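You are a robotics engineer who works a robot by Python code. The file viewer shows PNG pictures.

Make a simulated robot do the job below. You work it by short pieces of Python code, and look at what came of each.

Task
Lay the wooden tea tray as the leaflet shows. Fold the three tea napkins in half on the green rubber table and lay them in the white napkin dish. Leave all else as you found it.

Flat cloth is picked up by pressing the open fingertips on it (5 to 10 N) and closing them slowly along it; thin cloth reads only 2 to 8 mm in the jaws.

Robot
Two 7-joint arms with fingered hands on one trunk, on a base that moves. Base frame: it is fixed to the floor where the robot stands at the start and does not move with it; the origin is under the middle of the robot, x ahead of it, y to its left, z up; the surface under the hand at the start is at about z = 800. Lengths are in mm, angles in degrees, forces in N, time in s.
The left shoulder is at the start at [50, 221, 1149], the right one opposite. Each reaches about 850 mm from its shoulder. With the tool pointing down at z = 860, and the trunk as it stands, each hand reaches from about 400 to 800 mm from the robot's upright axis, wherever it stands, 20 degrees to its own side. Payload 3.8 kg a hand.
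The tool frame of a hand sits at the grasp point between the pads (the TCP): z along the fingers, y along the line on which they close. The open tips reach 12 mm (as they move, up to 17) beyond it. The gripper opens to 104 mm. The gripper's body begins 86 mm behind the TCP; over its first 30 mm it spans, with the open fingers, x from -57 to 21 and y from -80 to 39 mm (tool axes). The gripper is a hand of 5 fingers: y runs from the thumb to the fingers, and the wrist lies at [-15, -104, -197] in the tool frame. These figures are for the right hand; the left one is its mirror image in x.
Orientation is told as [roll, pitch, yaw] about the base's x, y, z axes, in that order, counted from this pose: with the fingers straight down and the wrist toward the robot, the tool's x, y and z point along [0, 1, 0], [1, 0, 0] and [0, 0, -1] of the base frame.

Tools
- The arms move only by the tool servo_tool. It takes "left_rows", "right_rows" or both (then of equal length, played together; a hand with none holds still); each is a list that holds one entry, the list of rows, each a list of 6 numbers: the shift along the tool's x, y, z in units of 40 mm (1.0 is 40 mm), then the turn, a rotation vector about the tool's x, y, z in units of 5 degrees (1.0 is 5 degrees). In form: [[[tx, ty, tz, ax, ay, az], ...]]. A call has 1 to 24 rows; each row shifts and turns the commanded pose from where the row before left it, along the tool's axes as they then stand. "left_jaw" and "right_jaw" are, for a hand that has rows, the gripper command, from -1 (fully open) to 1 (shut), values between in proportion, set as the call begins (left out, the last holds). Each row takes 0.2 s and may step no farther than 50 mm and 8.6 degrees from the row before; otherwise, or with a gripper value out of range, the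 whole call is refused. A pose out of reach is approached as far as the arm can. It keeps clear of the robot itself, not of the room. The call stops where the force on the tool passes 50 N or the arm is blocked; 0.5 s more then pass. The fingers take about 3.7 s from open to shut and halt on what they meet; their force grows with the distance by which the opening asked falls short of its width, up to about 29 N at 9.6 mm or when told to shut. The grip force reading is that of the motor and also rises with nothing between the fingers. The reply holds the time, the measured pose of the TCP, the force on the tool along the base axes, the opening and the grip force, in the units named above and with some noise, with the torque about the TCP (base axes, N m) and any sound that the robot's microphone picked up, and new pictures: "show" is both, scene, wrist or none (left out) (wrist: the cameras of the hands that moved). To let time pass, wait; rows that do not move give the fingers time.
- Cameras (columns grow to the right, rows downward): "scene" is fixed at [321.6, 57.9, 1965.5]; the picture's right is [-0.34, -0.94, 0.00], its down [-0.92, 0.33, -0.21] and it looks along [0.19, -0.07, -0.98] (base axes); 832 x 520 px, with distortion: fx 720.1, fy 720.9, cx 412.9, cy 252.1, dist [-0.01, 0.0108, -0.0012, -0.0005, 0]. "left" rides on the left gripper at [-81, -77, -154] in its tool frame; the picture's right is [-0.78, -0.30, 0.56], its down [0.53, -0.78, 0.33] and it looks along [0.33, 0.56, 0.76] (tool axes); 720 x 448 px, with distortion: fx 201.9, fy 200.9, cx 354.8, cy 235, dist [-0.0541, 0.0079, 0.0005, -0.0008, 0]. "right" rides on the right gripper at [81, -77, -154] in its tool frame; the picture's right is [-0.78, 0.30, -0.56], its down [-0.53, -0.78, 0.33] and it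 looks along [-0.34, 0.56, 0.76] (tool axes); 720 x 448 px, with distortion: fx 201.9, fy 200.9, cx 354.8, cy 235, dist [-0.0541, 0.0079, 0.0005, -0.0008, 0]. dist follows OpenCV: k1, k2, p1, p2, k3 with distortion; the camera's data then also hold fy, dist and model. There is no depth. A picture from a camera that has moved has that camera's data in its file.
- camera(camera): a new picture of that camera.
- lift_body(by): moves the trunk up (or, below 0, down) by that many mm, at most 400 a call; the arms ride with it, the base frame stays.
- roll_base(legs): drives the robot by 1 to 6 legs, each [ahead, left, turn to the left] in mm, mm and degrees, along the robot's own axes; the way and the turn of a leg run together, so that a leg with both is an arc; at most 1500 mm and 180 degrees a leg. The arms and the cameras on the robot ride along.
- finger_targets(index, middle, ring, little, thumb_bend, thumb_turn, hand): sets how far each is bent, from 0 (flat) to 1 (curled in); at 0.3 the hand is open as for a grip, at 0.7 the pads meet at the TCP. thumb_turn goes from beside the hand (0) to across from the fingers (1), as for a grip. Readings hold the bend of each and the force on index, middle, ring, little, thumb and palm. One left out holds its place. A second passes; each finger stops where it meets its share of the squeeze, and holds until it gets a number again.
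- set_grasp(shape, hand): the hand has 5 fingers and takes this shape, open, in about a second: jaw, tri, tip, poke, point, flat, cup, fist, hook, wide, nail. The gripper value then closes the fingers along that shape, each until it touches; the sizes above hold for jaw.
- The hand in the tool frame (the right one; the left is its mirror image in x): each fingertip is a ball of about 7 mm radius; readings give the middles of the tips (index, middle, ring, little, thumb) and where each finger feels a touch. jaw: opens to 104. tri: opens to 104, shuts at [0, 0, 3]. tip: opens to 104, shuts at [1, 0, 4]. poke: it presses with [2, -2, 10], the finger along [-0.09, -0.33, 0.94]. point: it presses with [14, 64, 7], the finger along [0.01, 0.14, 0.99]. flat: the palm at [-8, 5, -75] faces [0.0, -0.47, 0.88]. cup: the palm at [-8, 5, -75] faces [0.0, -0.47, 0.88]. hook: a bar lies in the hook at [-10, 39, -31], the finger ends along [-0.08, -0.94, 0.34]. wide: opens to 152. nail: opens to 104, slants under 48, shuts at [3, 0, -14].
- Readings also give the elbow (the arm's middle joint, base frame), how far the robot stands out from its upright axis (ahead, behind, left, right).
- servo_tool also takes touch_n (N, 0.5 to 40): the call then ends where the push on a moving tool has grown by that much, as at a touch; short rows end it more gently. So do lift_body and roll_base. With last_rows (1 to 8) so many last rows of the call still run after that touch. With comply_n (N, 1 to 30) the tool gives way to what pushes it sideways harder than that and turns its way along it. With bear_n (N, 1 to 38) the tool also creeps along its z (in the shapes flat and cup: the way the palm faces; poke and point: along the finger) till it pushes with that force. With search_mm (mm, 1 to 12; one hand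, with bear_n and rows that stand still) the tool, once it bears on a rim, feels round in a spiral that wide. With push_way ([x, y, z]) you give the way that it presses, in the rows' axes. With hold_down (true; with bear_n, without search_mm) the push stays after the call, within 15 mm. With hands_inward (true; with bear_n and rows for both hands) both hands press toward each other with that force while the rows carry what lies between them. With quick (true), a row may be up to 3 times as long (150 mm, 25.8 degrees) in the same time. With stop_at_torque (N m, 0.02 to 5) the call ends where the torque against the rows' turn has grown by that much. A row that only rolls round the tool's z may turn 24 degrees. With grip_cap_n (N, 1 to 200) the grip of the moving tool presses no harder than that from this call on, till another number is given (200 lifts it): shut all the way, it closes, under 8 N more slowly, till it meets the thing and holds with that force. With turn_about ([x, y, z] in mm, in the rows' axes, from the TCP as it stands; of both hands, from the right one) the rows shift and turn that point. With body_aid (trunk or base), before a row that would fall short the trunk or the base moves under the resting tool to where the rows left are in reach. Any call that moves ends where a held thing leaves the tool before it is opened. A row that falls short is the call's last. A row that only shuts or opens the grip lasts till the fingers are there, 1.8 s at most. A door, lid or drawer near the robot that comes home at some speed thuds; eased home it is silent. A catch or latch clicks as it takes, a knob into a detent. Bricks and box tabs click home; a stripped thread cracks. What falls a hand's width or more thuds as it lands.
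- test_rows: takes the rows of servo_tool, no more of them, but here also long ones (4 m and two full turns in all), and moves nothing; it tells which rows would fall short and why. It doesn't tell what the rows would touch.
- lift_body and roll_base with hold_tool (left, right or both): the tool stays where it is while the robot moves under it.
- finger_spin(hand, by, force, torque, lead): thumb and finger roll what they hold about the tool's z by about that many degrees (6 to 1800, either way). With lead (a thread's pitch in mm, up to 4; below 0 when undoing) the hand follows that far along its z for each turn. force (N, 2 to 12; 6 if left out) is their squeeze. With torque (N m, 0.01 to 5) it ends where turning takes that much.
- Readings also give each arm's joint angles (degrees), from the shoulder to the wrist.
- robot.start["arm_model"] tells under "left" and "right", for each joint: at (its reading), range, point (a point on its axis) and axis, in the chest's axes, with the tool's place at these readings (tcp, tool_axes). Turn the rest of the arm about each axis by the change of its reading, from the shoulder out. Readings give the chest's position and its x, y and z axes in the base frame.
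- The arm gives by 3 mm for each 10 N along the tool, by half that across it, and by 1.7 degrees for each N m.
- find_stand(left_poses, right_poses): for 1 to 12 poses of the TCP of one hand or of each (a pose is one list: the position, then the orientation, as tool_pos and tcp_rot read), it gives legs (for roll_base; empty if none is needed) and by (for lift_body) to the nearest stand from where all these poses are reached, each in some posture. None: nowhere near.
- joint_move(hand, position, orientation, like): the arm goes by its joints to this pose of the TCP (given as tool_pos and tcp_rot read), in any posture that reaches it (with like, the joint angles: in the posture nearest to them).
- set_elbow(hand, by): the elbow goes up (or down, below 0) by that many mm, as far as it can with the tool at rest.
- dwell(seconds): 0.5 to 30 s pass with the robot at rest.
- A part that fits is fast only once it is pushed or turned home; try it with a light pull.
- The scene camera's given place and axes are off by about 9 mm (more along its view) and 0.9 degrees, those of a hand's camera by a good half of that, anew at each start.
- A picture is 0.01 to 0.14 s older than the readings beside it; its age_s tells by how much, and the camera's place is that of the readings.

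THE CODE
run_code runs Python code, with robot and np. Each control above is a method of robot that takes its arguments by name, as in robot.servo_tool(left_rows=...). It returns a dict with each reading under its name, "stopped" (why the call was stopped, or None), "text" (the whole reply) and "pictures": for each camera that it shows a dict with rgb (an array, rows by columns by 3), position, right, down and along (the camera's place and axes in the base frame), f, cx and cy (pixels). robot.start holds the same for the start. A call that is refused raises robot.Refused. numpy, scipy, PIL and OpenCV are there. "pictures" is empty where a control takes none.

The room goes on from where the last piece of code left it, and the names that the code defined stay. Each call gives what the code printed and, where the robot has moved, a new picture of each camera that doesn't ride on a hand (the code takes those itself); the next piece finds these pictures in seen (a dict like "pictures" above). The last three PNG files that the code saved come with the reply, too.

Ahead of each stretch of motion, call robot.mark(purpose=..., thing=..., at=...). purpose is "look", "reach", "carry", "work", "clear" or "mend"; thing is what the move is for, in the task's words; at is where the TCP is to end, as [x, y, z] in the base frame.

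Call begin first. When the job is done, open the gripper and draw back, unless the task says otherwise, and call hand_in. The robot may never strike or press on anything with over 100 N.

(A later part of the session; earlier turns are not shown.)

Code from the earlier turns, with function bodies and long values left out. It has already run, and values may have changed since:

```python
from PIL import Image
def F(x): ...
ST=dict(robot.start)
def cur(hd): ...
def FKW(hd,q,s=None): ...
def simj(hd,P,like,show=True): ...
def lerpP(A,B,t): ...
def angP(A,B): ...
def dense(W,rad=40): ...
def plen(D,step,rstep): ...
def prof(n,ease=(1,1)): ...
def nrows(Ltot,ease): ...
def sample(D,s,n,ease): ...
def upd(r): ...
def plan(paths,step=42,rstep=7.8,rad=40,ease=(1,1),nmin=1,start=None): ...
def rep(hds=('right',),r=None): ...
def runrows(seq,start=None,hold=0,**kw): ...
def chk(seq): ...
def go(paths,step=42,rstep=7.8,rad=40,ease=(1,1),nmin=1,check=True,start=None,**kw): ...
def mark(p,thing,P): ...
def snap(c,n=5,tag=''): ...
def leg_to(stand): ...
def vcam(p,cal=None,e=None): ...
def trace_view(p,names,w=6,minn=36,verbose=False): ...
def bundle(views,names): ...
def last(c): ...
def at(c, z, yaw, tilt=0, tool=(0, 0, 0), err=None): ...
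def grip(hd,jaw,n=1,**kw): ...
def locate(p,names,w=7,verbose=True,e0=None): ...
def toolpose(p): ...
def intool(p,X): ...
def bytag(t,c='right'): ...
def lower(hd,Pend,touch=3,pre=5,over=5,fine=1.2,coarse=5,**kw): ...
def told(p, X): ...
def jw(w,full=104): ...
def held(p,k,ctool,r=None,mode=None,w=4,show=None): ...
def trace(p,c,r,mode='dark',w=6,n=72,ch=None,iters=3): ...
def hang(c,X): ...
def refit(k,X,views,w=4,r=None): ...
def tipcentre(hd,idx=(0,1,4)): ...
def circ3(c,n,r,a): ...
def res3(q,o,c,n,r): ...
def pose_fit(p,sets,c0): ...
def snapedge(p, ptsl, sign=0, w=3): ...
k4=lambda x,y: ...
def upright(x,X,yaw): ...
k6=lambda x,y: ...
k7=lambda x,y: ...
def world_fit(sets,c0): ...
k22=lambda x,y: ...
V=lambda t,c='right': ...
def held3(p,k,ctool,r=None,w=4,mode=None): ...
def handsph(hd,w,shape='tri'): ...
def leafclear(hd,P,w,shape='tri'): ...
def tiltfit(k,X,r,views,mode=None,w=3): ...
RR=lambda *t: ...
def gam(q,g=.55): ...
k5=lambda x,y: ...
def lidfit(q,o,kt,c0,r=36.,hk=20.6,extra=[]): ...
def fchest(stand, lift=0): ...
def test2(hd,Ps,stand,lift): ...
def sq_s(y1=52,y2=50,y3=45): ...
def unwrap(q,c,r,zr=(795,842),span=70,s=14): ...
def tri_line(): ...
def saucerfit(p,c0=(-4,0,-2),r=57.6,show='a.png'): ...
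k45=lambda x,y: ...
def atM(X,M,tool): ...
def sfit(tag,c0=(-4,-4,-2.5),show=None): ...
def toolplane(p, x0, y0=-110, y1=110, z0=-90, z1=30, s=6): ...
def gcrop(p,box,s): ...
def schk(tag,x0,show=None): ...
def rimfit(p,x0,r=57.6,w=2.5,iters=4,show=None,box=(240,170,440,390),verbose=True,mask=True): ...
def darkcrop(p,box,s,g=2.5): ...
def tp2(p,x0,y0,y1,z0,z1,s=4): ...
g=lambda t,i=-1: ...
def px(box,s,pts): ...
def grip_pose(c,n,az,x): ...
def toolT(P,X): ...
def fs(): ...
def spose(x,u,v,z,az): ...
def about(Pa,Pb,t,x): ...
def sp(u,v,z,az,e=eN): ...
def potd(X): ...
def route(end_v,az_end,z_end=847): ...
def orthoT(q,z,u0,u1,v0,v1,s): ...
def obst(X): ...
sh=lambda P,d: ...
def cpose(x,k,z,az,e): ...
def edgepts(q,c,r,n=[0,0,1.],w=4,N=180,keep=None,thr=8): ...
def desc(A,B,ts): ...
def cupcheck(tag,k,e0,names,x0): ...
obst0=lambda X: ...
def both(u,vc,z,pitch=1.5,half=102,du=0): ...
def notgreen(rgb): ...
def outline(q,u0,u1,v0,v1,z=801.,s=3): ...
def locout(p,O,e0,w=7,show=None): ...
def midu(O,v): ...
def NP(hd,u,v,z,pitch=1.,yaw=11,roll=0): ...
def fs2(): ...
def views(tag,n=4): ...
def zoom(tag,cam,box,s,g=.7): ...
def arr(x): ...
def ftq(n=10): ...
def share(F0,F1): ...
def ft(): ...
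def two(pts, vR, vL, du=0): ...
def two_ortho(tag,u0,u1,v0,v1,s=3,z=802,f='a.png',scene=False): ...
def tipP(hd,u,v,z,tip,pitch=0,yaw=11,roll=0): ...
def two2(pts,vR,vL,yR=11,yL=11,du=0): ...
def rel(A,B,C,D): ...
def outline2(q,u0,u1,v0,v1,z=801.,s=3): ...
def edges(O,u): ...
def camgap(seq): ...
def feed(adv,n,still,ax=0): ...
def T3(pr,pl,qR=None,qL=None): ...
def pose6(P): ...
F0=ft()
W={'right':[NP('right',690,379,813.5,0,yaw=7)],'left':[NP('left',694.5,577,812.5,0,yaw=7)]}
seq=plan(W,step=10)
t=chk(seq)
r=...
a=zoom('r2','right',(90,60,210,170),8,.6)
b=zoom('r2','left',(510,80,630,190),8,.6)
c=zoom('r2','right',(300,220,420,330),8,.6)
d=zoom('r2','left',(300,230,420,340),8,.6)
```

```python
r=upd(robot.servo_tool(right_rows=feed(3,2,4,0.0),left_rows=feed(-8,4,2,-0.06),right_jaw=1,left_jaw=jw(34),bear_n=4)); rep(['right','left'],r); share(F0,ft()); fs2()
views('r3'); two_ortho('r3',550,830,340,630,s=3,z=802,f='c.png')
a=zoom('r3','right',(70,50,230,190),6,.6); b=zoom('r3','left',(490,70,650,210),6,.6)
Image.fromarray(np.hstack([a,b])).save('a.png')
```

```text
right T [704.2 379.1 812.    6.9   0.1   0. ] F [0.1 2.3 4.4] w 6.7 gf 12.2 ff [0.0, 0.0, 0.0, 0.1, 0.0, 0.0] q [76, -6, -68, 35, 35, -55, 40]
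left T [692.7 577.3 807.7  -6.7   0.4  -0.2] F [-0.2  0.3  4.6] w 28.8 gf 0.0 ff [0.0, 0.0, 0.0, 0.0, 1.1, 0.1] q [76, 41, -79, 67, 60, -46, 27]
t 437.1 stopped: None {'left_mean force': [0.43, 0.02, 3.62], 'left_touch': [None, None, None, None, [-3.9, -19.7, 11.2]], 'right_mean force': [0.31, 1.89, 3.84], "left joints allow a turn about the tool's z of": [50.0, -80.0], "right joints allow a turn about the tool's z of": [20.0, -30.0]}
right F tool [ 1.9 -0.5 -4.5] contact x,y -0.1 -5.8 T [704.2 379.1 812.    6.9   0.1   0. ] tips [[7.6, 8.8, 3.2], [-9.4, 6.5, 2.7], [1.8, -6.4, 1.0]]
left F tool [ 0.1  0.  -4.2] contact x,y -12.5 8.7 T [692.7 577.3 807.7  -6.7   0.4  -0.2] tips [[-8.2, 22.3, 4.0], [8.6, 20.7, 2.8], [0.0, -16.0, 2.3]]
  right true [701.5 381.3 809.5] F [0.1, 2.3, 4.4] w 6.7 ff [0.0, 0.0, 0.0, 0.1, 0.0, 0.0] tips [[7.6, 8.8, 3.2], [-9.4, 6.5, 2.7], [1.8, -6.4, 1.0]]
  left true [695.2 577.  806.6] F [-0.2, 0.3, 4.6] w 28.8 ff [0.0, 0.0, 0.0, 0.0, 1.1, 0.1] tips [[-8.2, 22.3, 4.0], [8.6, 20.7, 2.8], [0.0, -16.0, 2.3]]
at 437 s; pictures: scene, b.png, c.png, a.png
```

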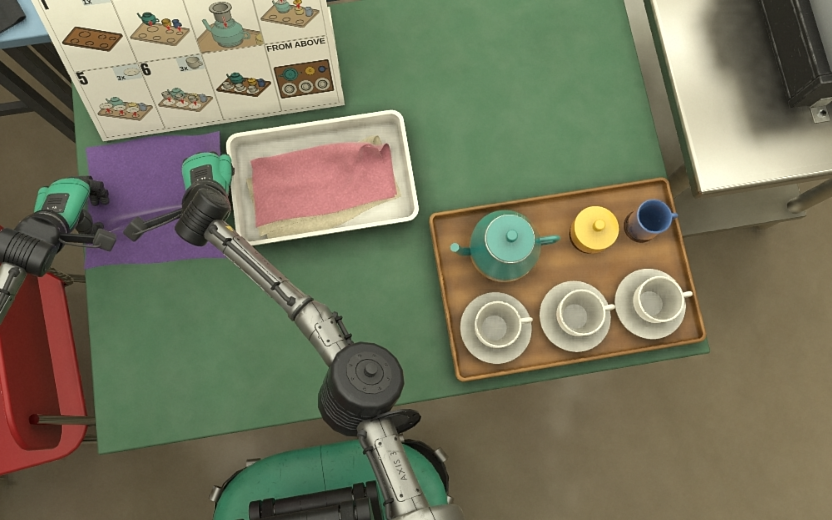

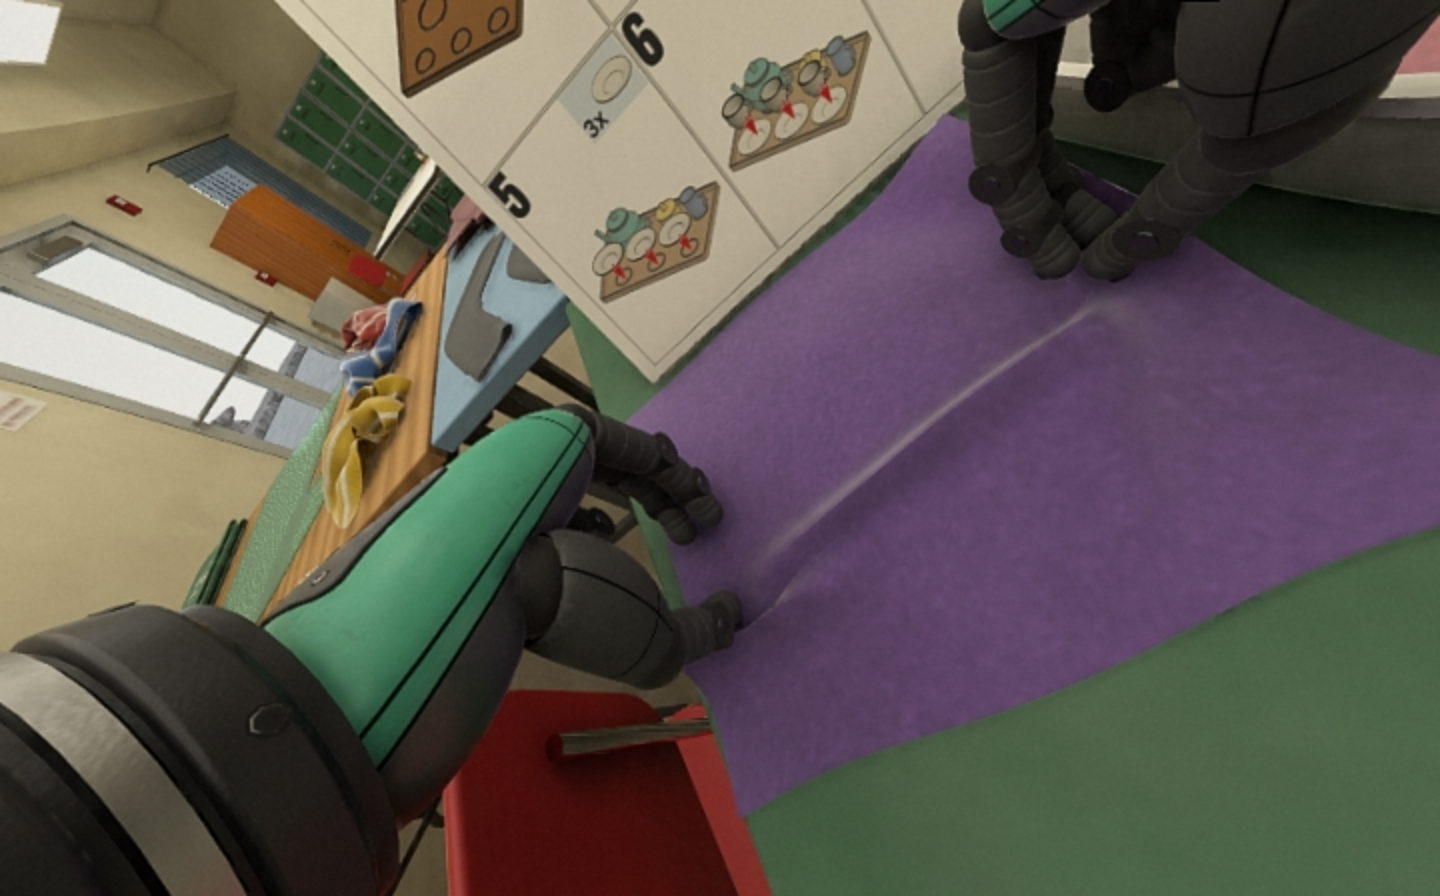

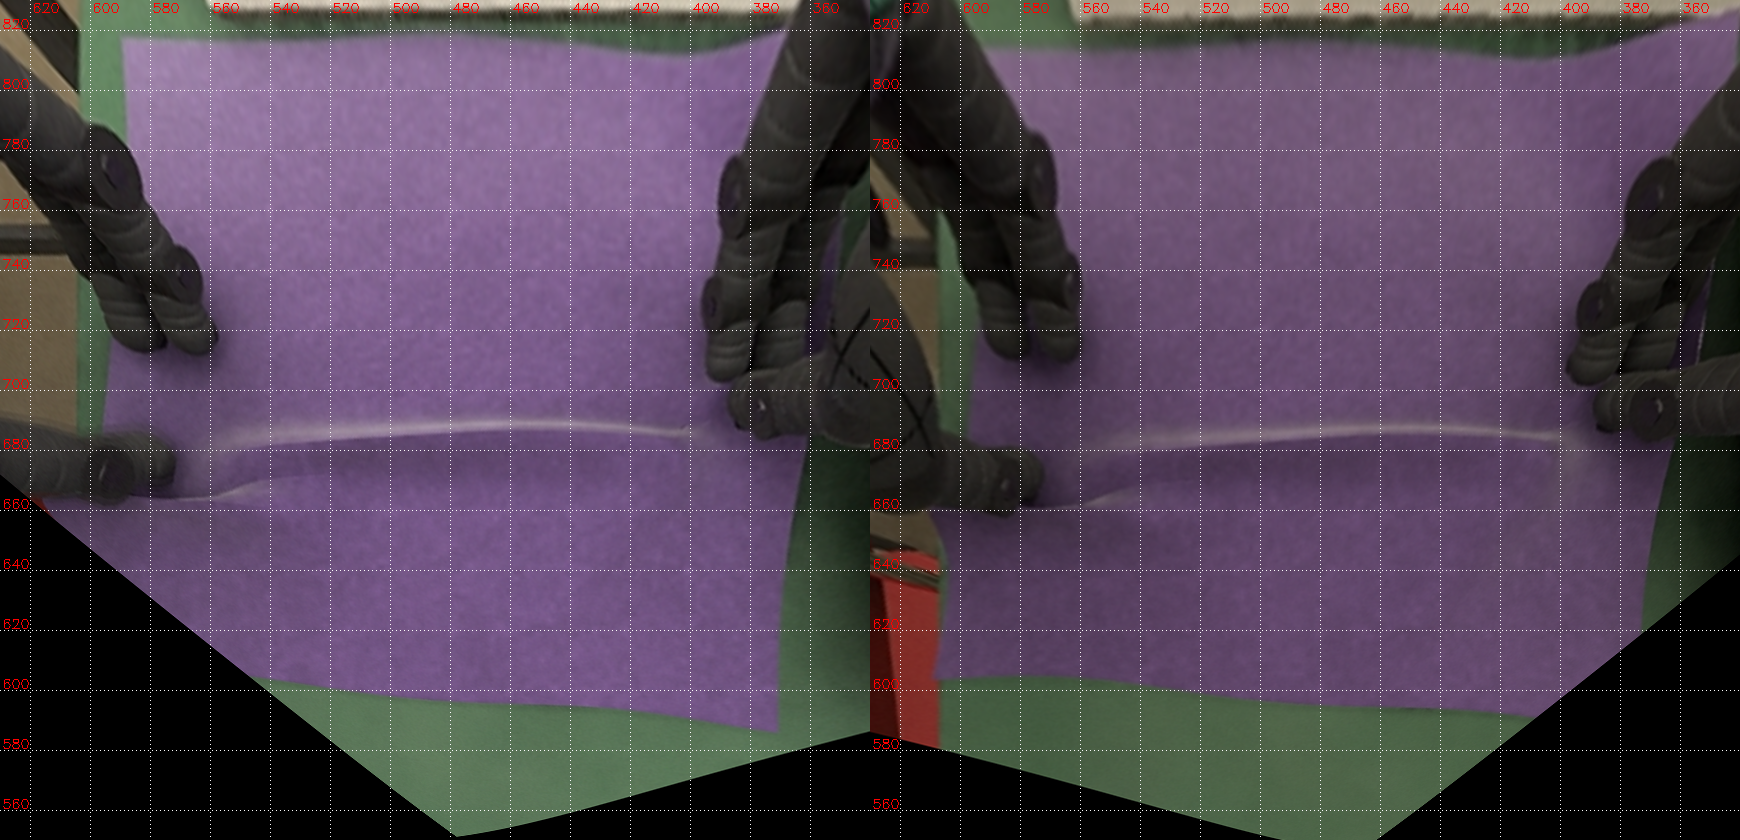

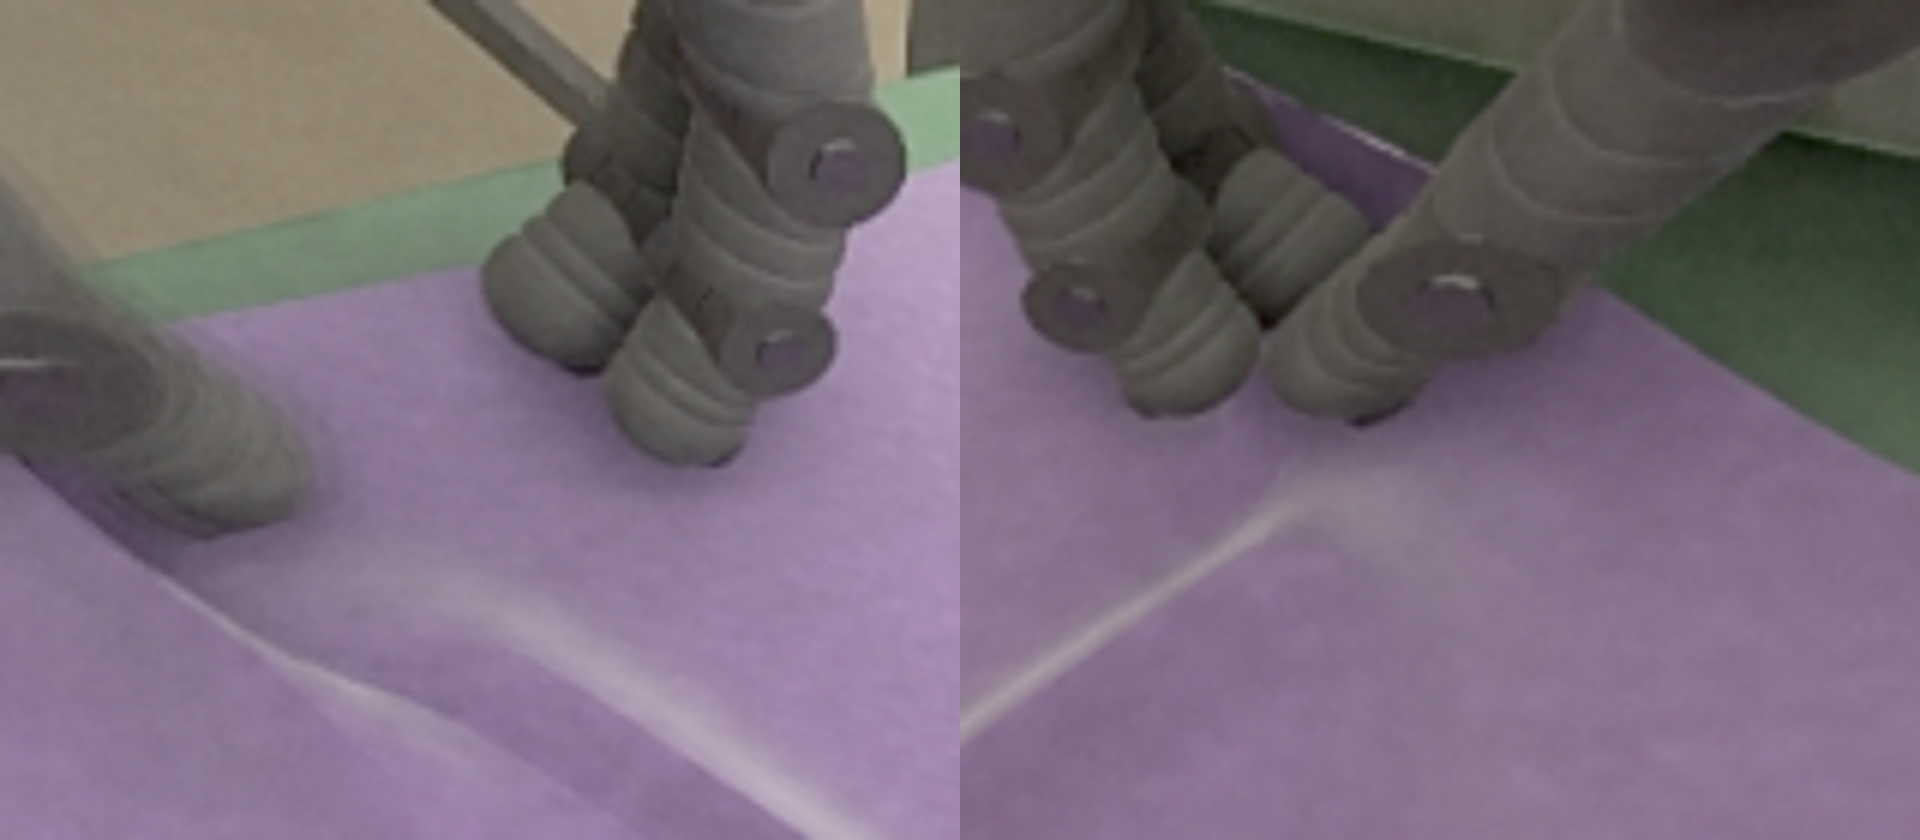

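```python
W={'right':[NP('right',701.5,381,834,0,yaw=7)],'left':[NP('left',701,577,832,0,yaw=7)]}
mark('mend','purple tea napkin',W['right'][-1])
seq=plan(W,step=9)
r=runrows(seq); fs2()
views('r4'); two_ortho('r4',550,830,340,630,s=3,z=802,f='c.png')
```

```text
right T [704.8 376.6 834.1   6.7  -0.1  -0.1] F [ 0.7  0.6 -0.1] w 5.3 gf 12.3 ff [0.0, 0.0, 0.1, 0.0, 0.0, 0.0] q [81, -3, -78, 39, 45, -56, 43]
left T [698.  577.5 831.7  -7.2  -0.4  -0.1] F [-0.3  0.6  0. ] w 34.8 gf 0.0 ff [0.0, 0.1, 0.0, 0.0, 0.1, 0.0] q [79, 40, -78, 66, 63, -49, 25]
t 438.8 stopped: None {"left joints allow a turn about the tool's z of": [50.0, -80.0], "right joints allow a turn about the tool's z of": [20.0, -30.0]}
  right true [702.  378.8 831.6] F [0.7, 0.6, -0.1] w 5.3 ff [0.0, 0.0, 0.1, 0.0, 0.0, 0.0] tips [[7.6, 8.8, 3.2], [-10.3, 4.6, 1.6], [2.0, -5.6, 1.6]]
  left true [700.6 577.2 830.6] F [-0.3, 0.6, 0.0] w 34.8 ff [0.0, 0.1, 0.0, 0.0, 0.1, 0.0] tips [[-7.5, 24.0, 3.5], [8.6, 23.7, 4.2], [0.5, -24.8, 2.6]]
at 439 s; pictures: scene, a.png, b.png, c.png
```

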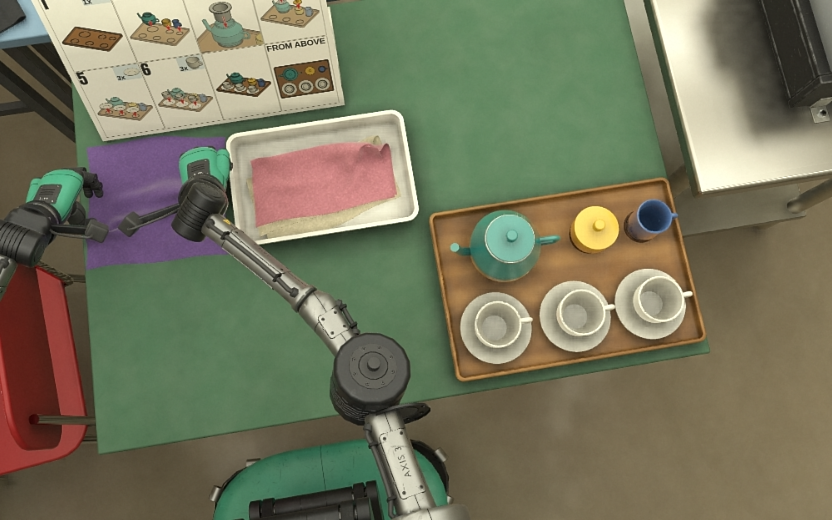

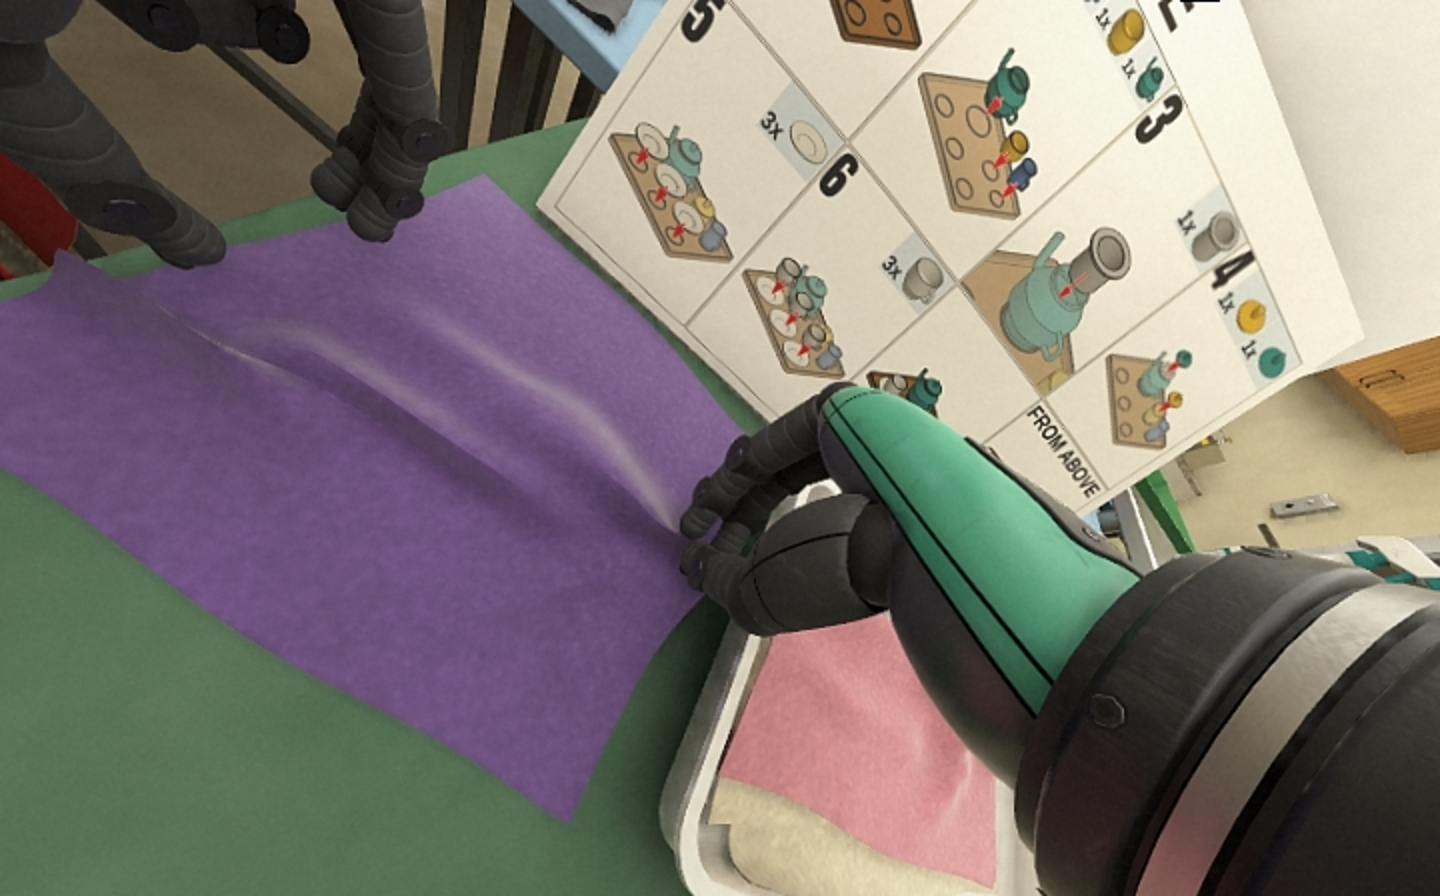

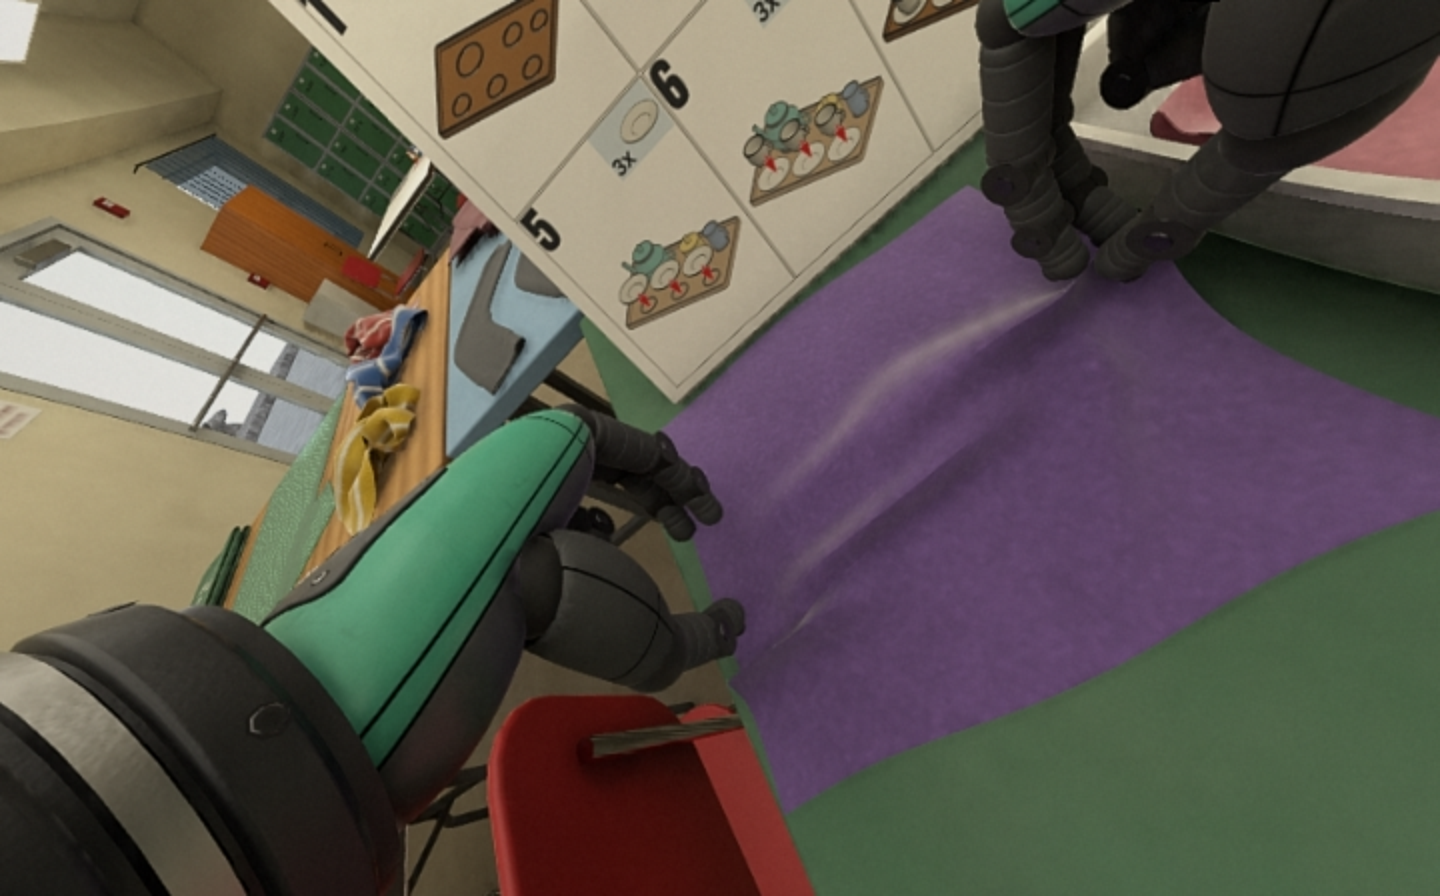

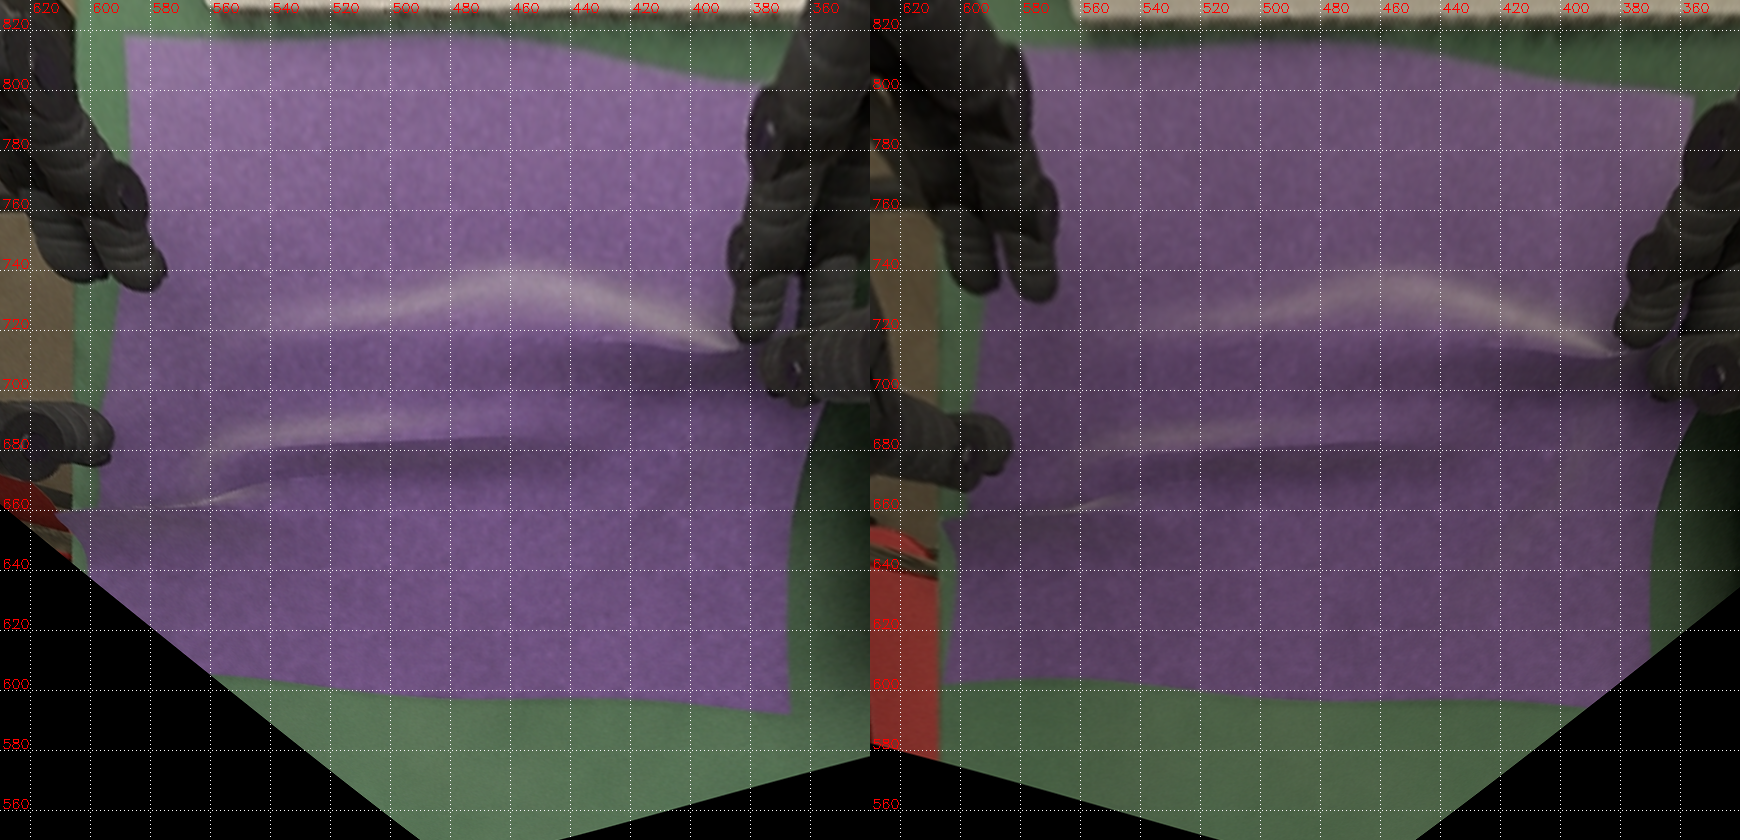

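```python
W={'right':[NP('right',704,386,868,0,yaw=9)]}
mark('work','purple tea napkin',W['right'][-1])
seq=plan(W,step=10)
print(camgap({'right':seq['right'],'left':[cur('left')]*len(seq['right'])}))
t=chk(seq); print(t); assert 'would fall short' not in t
r=runrows(seq); fs2()
views('r5'); two_ortho('r5',550,830,340,630,s=3,z=802,f='c.png')
```

```text
[56, 56, 57, 60, 63, 64]
every row is in reach
right T [706.5 384.9 870.3   9.   -0.2  -0.1] F [ 0.7  0.6 -0.5] w 4.9 gf 12.0 ff [0.0, 0.0, 0.0, 0.0, 0.1, 0.1] q [87, -3, -84, 40, 54, -57, 42]
t 440.4 stopped: None {"right joints allow a turn about the tool's z of": [20.0, -30.0]}
  right true [703.7 387.1 867.8] F [0.7, 0.6, -0.5] w 4.9 ff [0.0, 0.0, 0.0, 0.0, 0.1, 0.1] tips [[7.6, 8.8, 3.2], [-10.3, 4.6, 1.6], [2.0, -5.6, 1.6]]
  left true [700.7 577.3 830.4] F [-0.1, 0.2, 0.4] w 34.7 ff [0.1, 0.0, 0.0, 0.0, 0.1, 0.0] tips [[-7.5, 24.0, 3.5], [8.6, 23.7, 4.2], [0.5, -24.8, 2.6]]
at 440 s; pictures: scene, a.png, b.png, c.png
```

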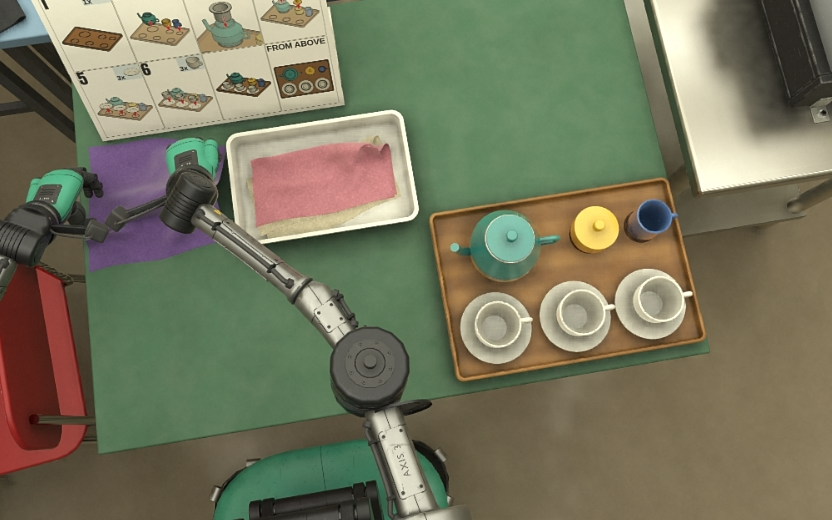

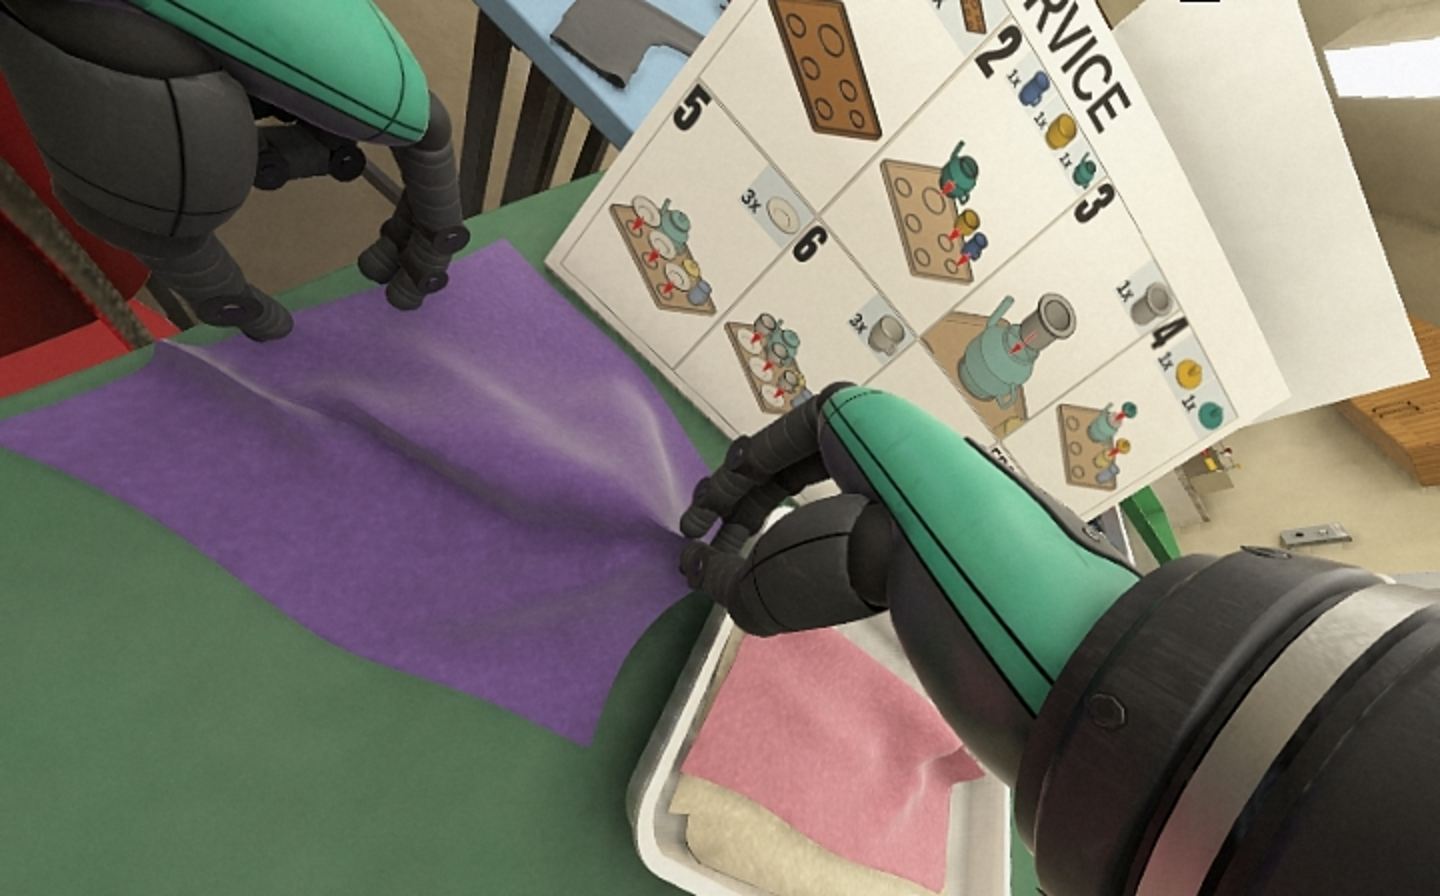

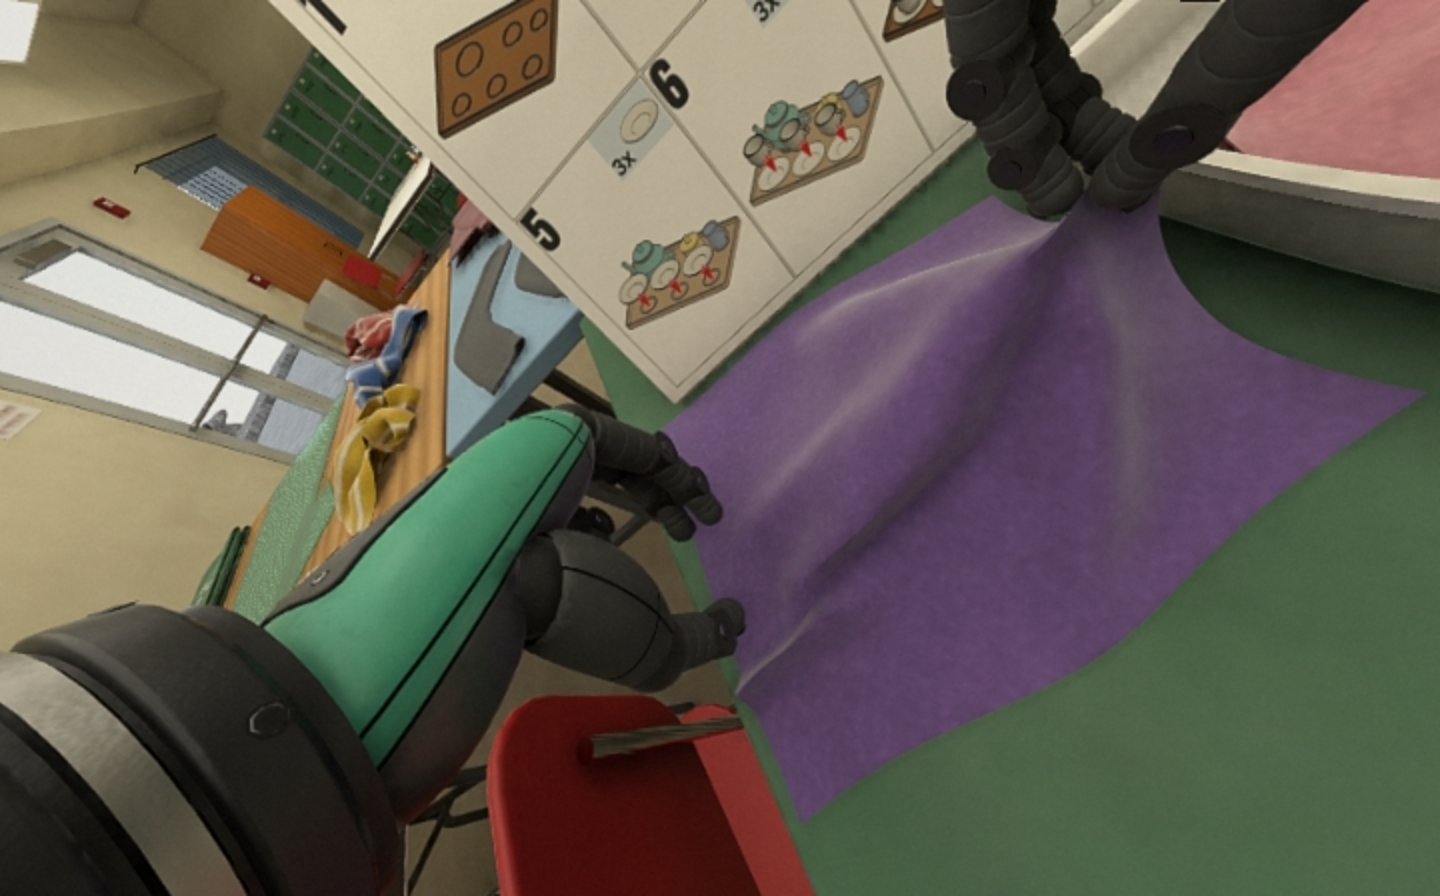

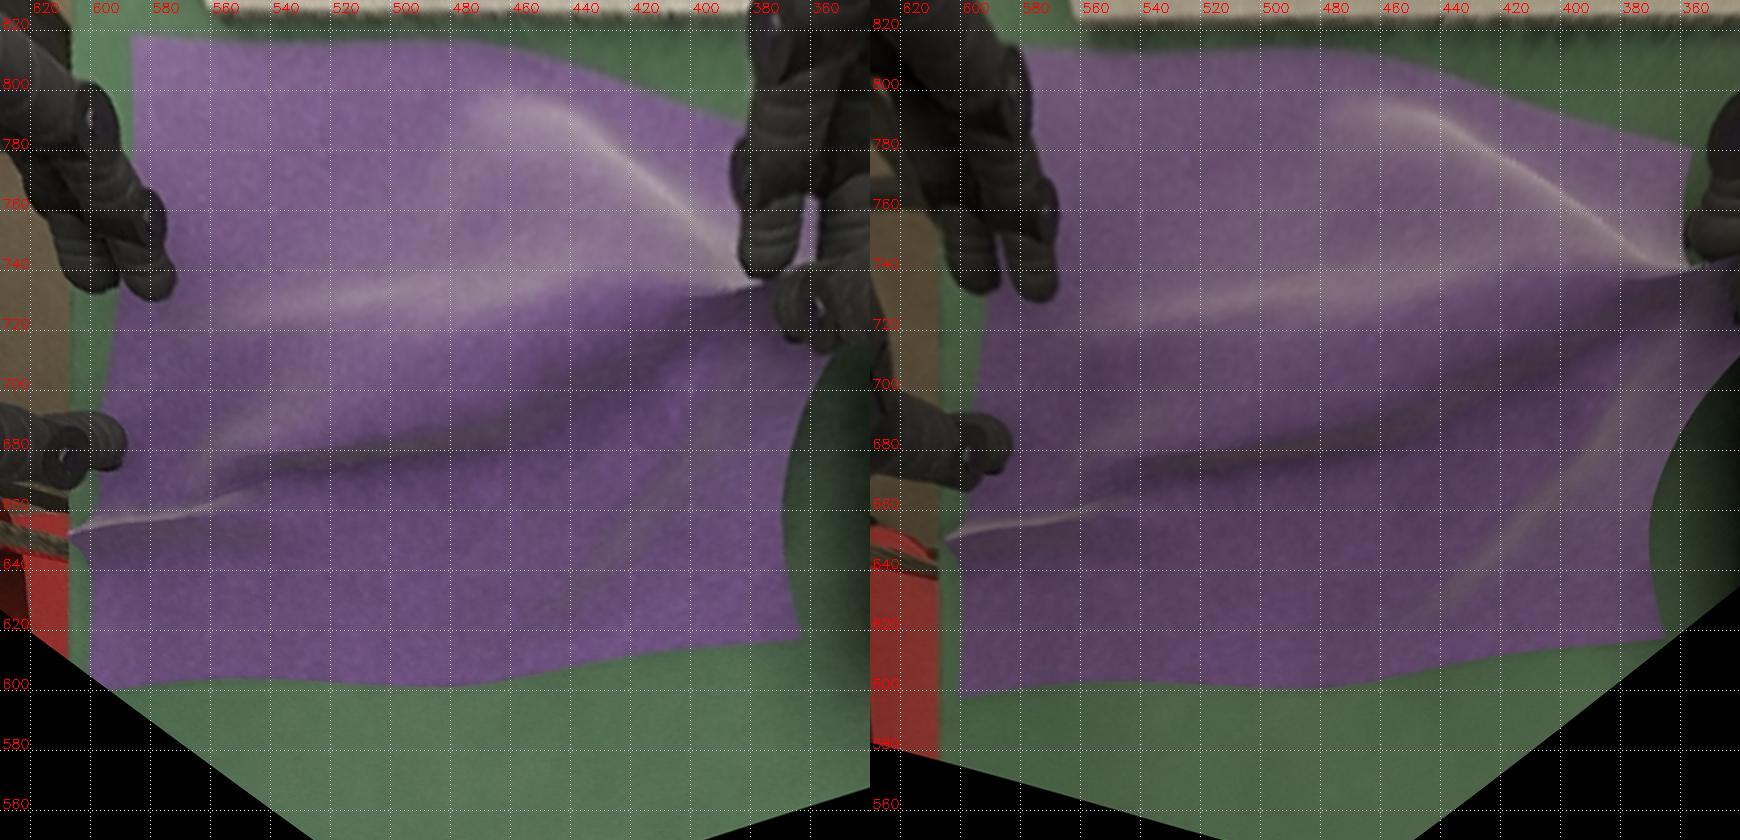

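```python
F0=ft()
tp=[0.5,-24.8,2.6]
P1=tipP('left',683.5,575,808.5,tp,1.5,7)
mark('mend','purple tea napkin',tipP('left',702,573,805,tp,1.5,7))
seq=plan({'left':[tipP('left',683.5,575,818,tp,1.5,7),P1]},step=10,rad=10)
print(camgap({'left':seq['left'],'right':[cur('right')]*len(seq['left'])}))
r=runrows(seq)
r=upd(robot.servo_tool(left_rows=[[[0]*6]*3],bear_n=4)); rep(['left'],r); share({'left':F0['left']},ft())
if ST['left_wrist_force'][2]>2:
    r=upd(robot.servo_tool(left_rows=feed(18,5,0),bear_n=4)); rep(['left'],r); share({'left':F0['left']},ft())
fs2()
views('r6'); two_ortho('r6',550,830,340,630,s=3,z=802,f='c.png')
a=zoom('r6','right',(100,120,260,260),6,.6); b=zoom('r6','left',(280,210,440,350),6,.6)
Image.fromarray(np.hstack([a,b])).save('b.png')
```

```text
[64, 65, 68, 72, 74]
left T [705.5 572.  812.2  -6.7   1.4   0.2] F [-0.2  0.6 -0.1] w 34.7 gf 0.0 ff [0.0, 0.0, 0.1, 0.0, 0.0, 0.0] q [77, 38, -79, 64, 60, -45, 26]
t 441.9 stopped: None {"left joints allow a turn about the tool's z of": [50.0, -80.0]}
left T [705.9 571.5 809.3  -6.7   1.5   0.2] F [-0.2  0.4  1.5] w 34.8 gf 0.0 ff [0.1, 0.0, 0.1, 0.0, 0.4, 0.1] q [77, 38, -79, 64, 59, -45, 26]
t 442.7 stopped: None {'left_mean force': [-0.17, 0.23, 0.51], 'left_touch': [None, None, None, None, [-3.5, -29.3, 12.2]], 'right_mean force': [0.67, 0.54, -0.43], "left joints allow a turn about the tool's z of": [50.0, -80.0]}
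left F tool [ 0.2 -0.1 -1.1] contact x,y -27.0 -19.6 T [705.9 571.5 809.3  -6.7   1.5   0.2] tips [[-7.5, 24.0, 3.5], [8.6, 23.7, 4.2], [0.5, -24.8, 2.6]]
  right true [703.5 386.8 867.9] F [0.7, 0.5, -0.4] w 4.9 ff [0.0, 0.0, 0.1, 0.1, 0.1, 0.0] tips [[7.6, 8.8, 3.2], [-10.3, 4.6, 1.6], [2.0, -5.6, 1.6]]
  left true [708.5 571.1 808.2] F [-0.2, 0.4, 1.5] w 34.8 ff [0.1, 0.0, 0.1, 0.0, 0.4, 0.1] tips [[-7.5, 24.0, 3.5], [8.6, 23.7, 4.2], [0.5, -24.8, 2.6]]
at 443 s; pictures: scene, a.png, c.png, b.png
```

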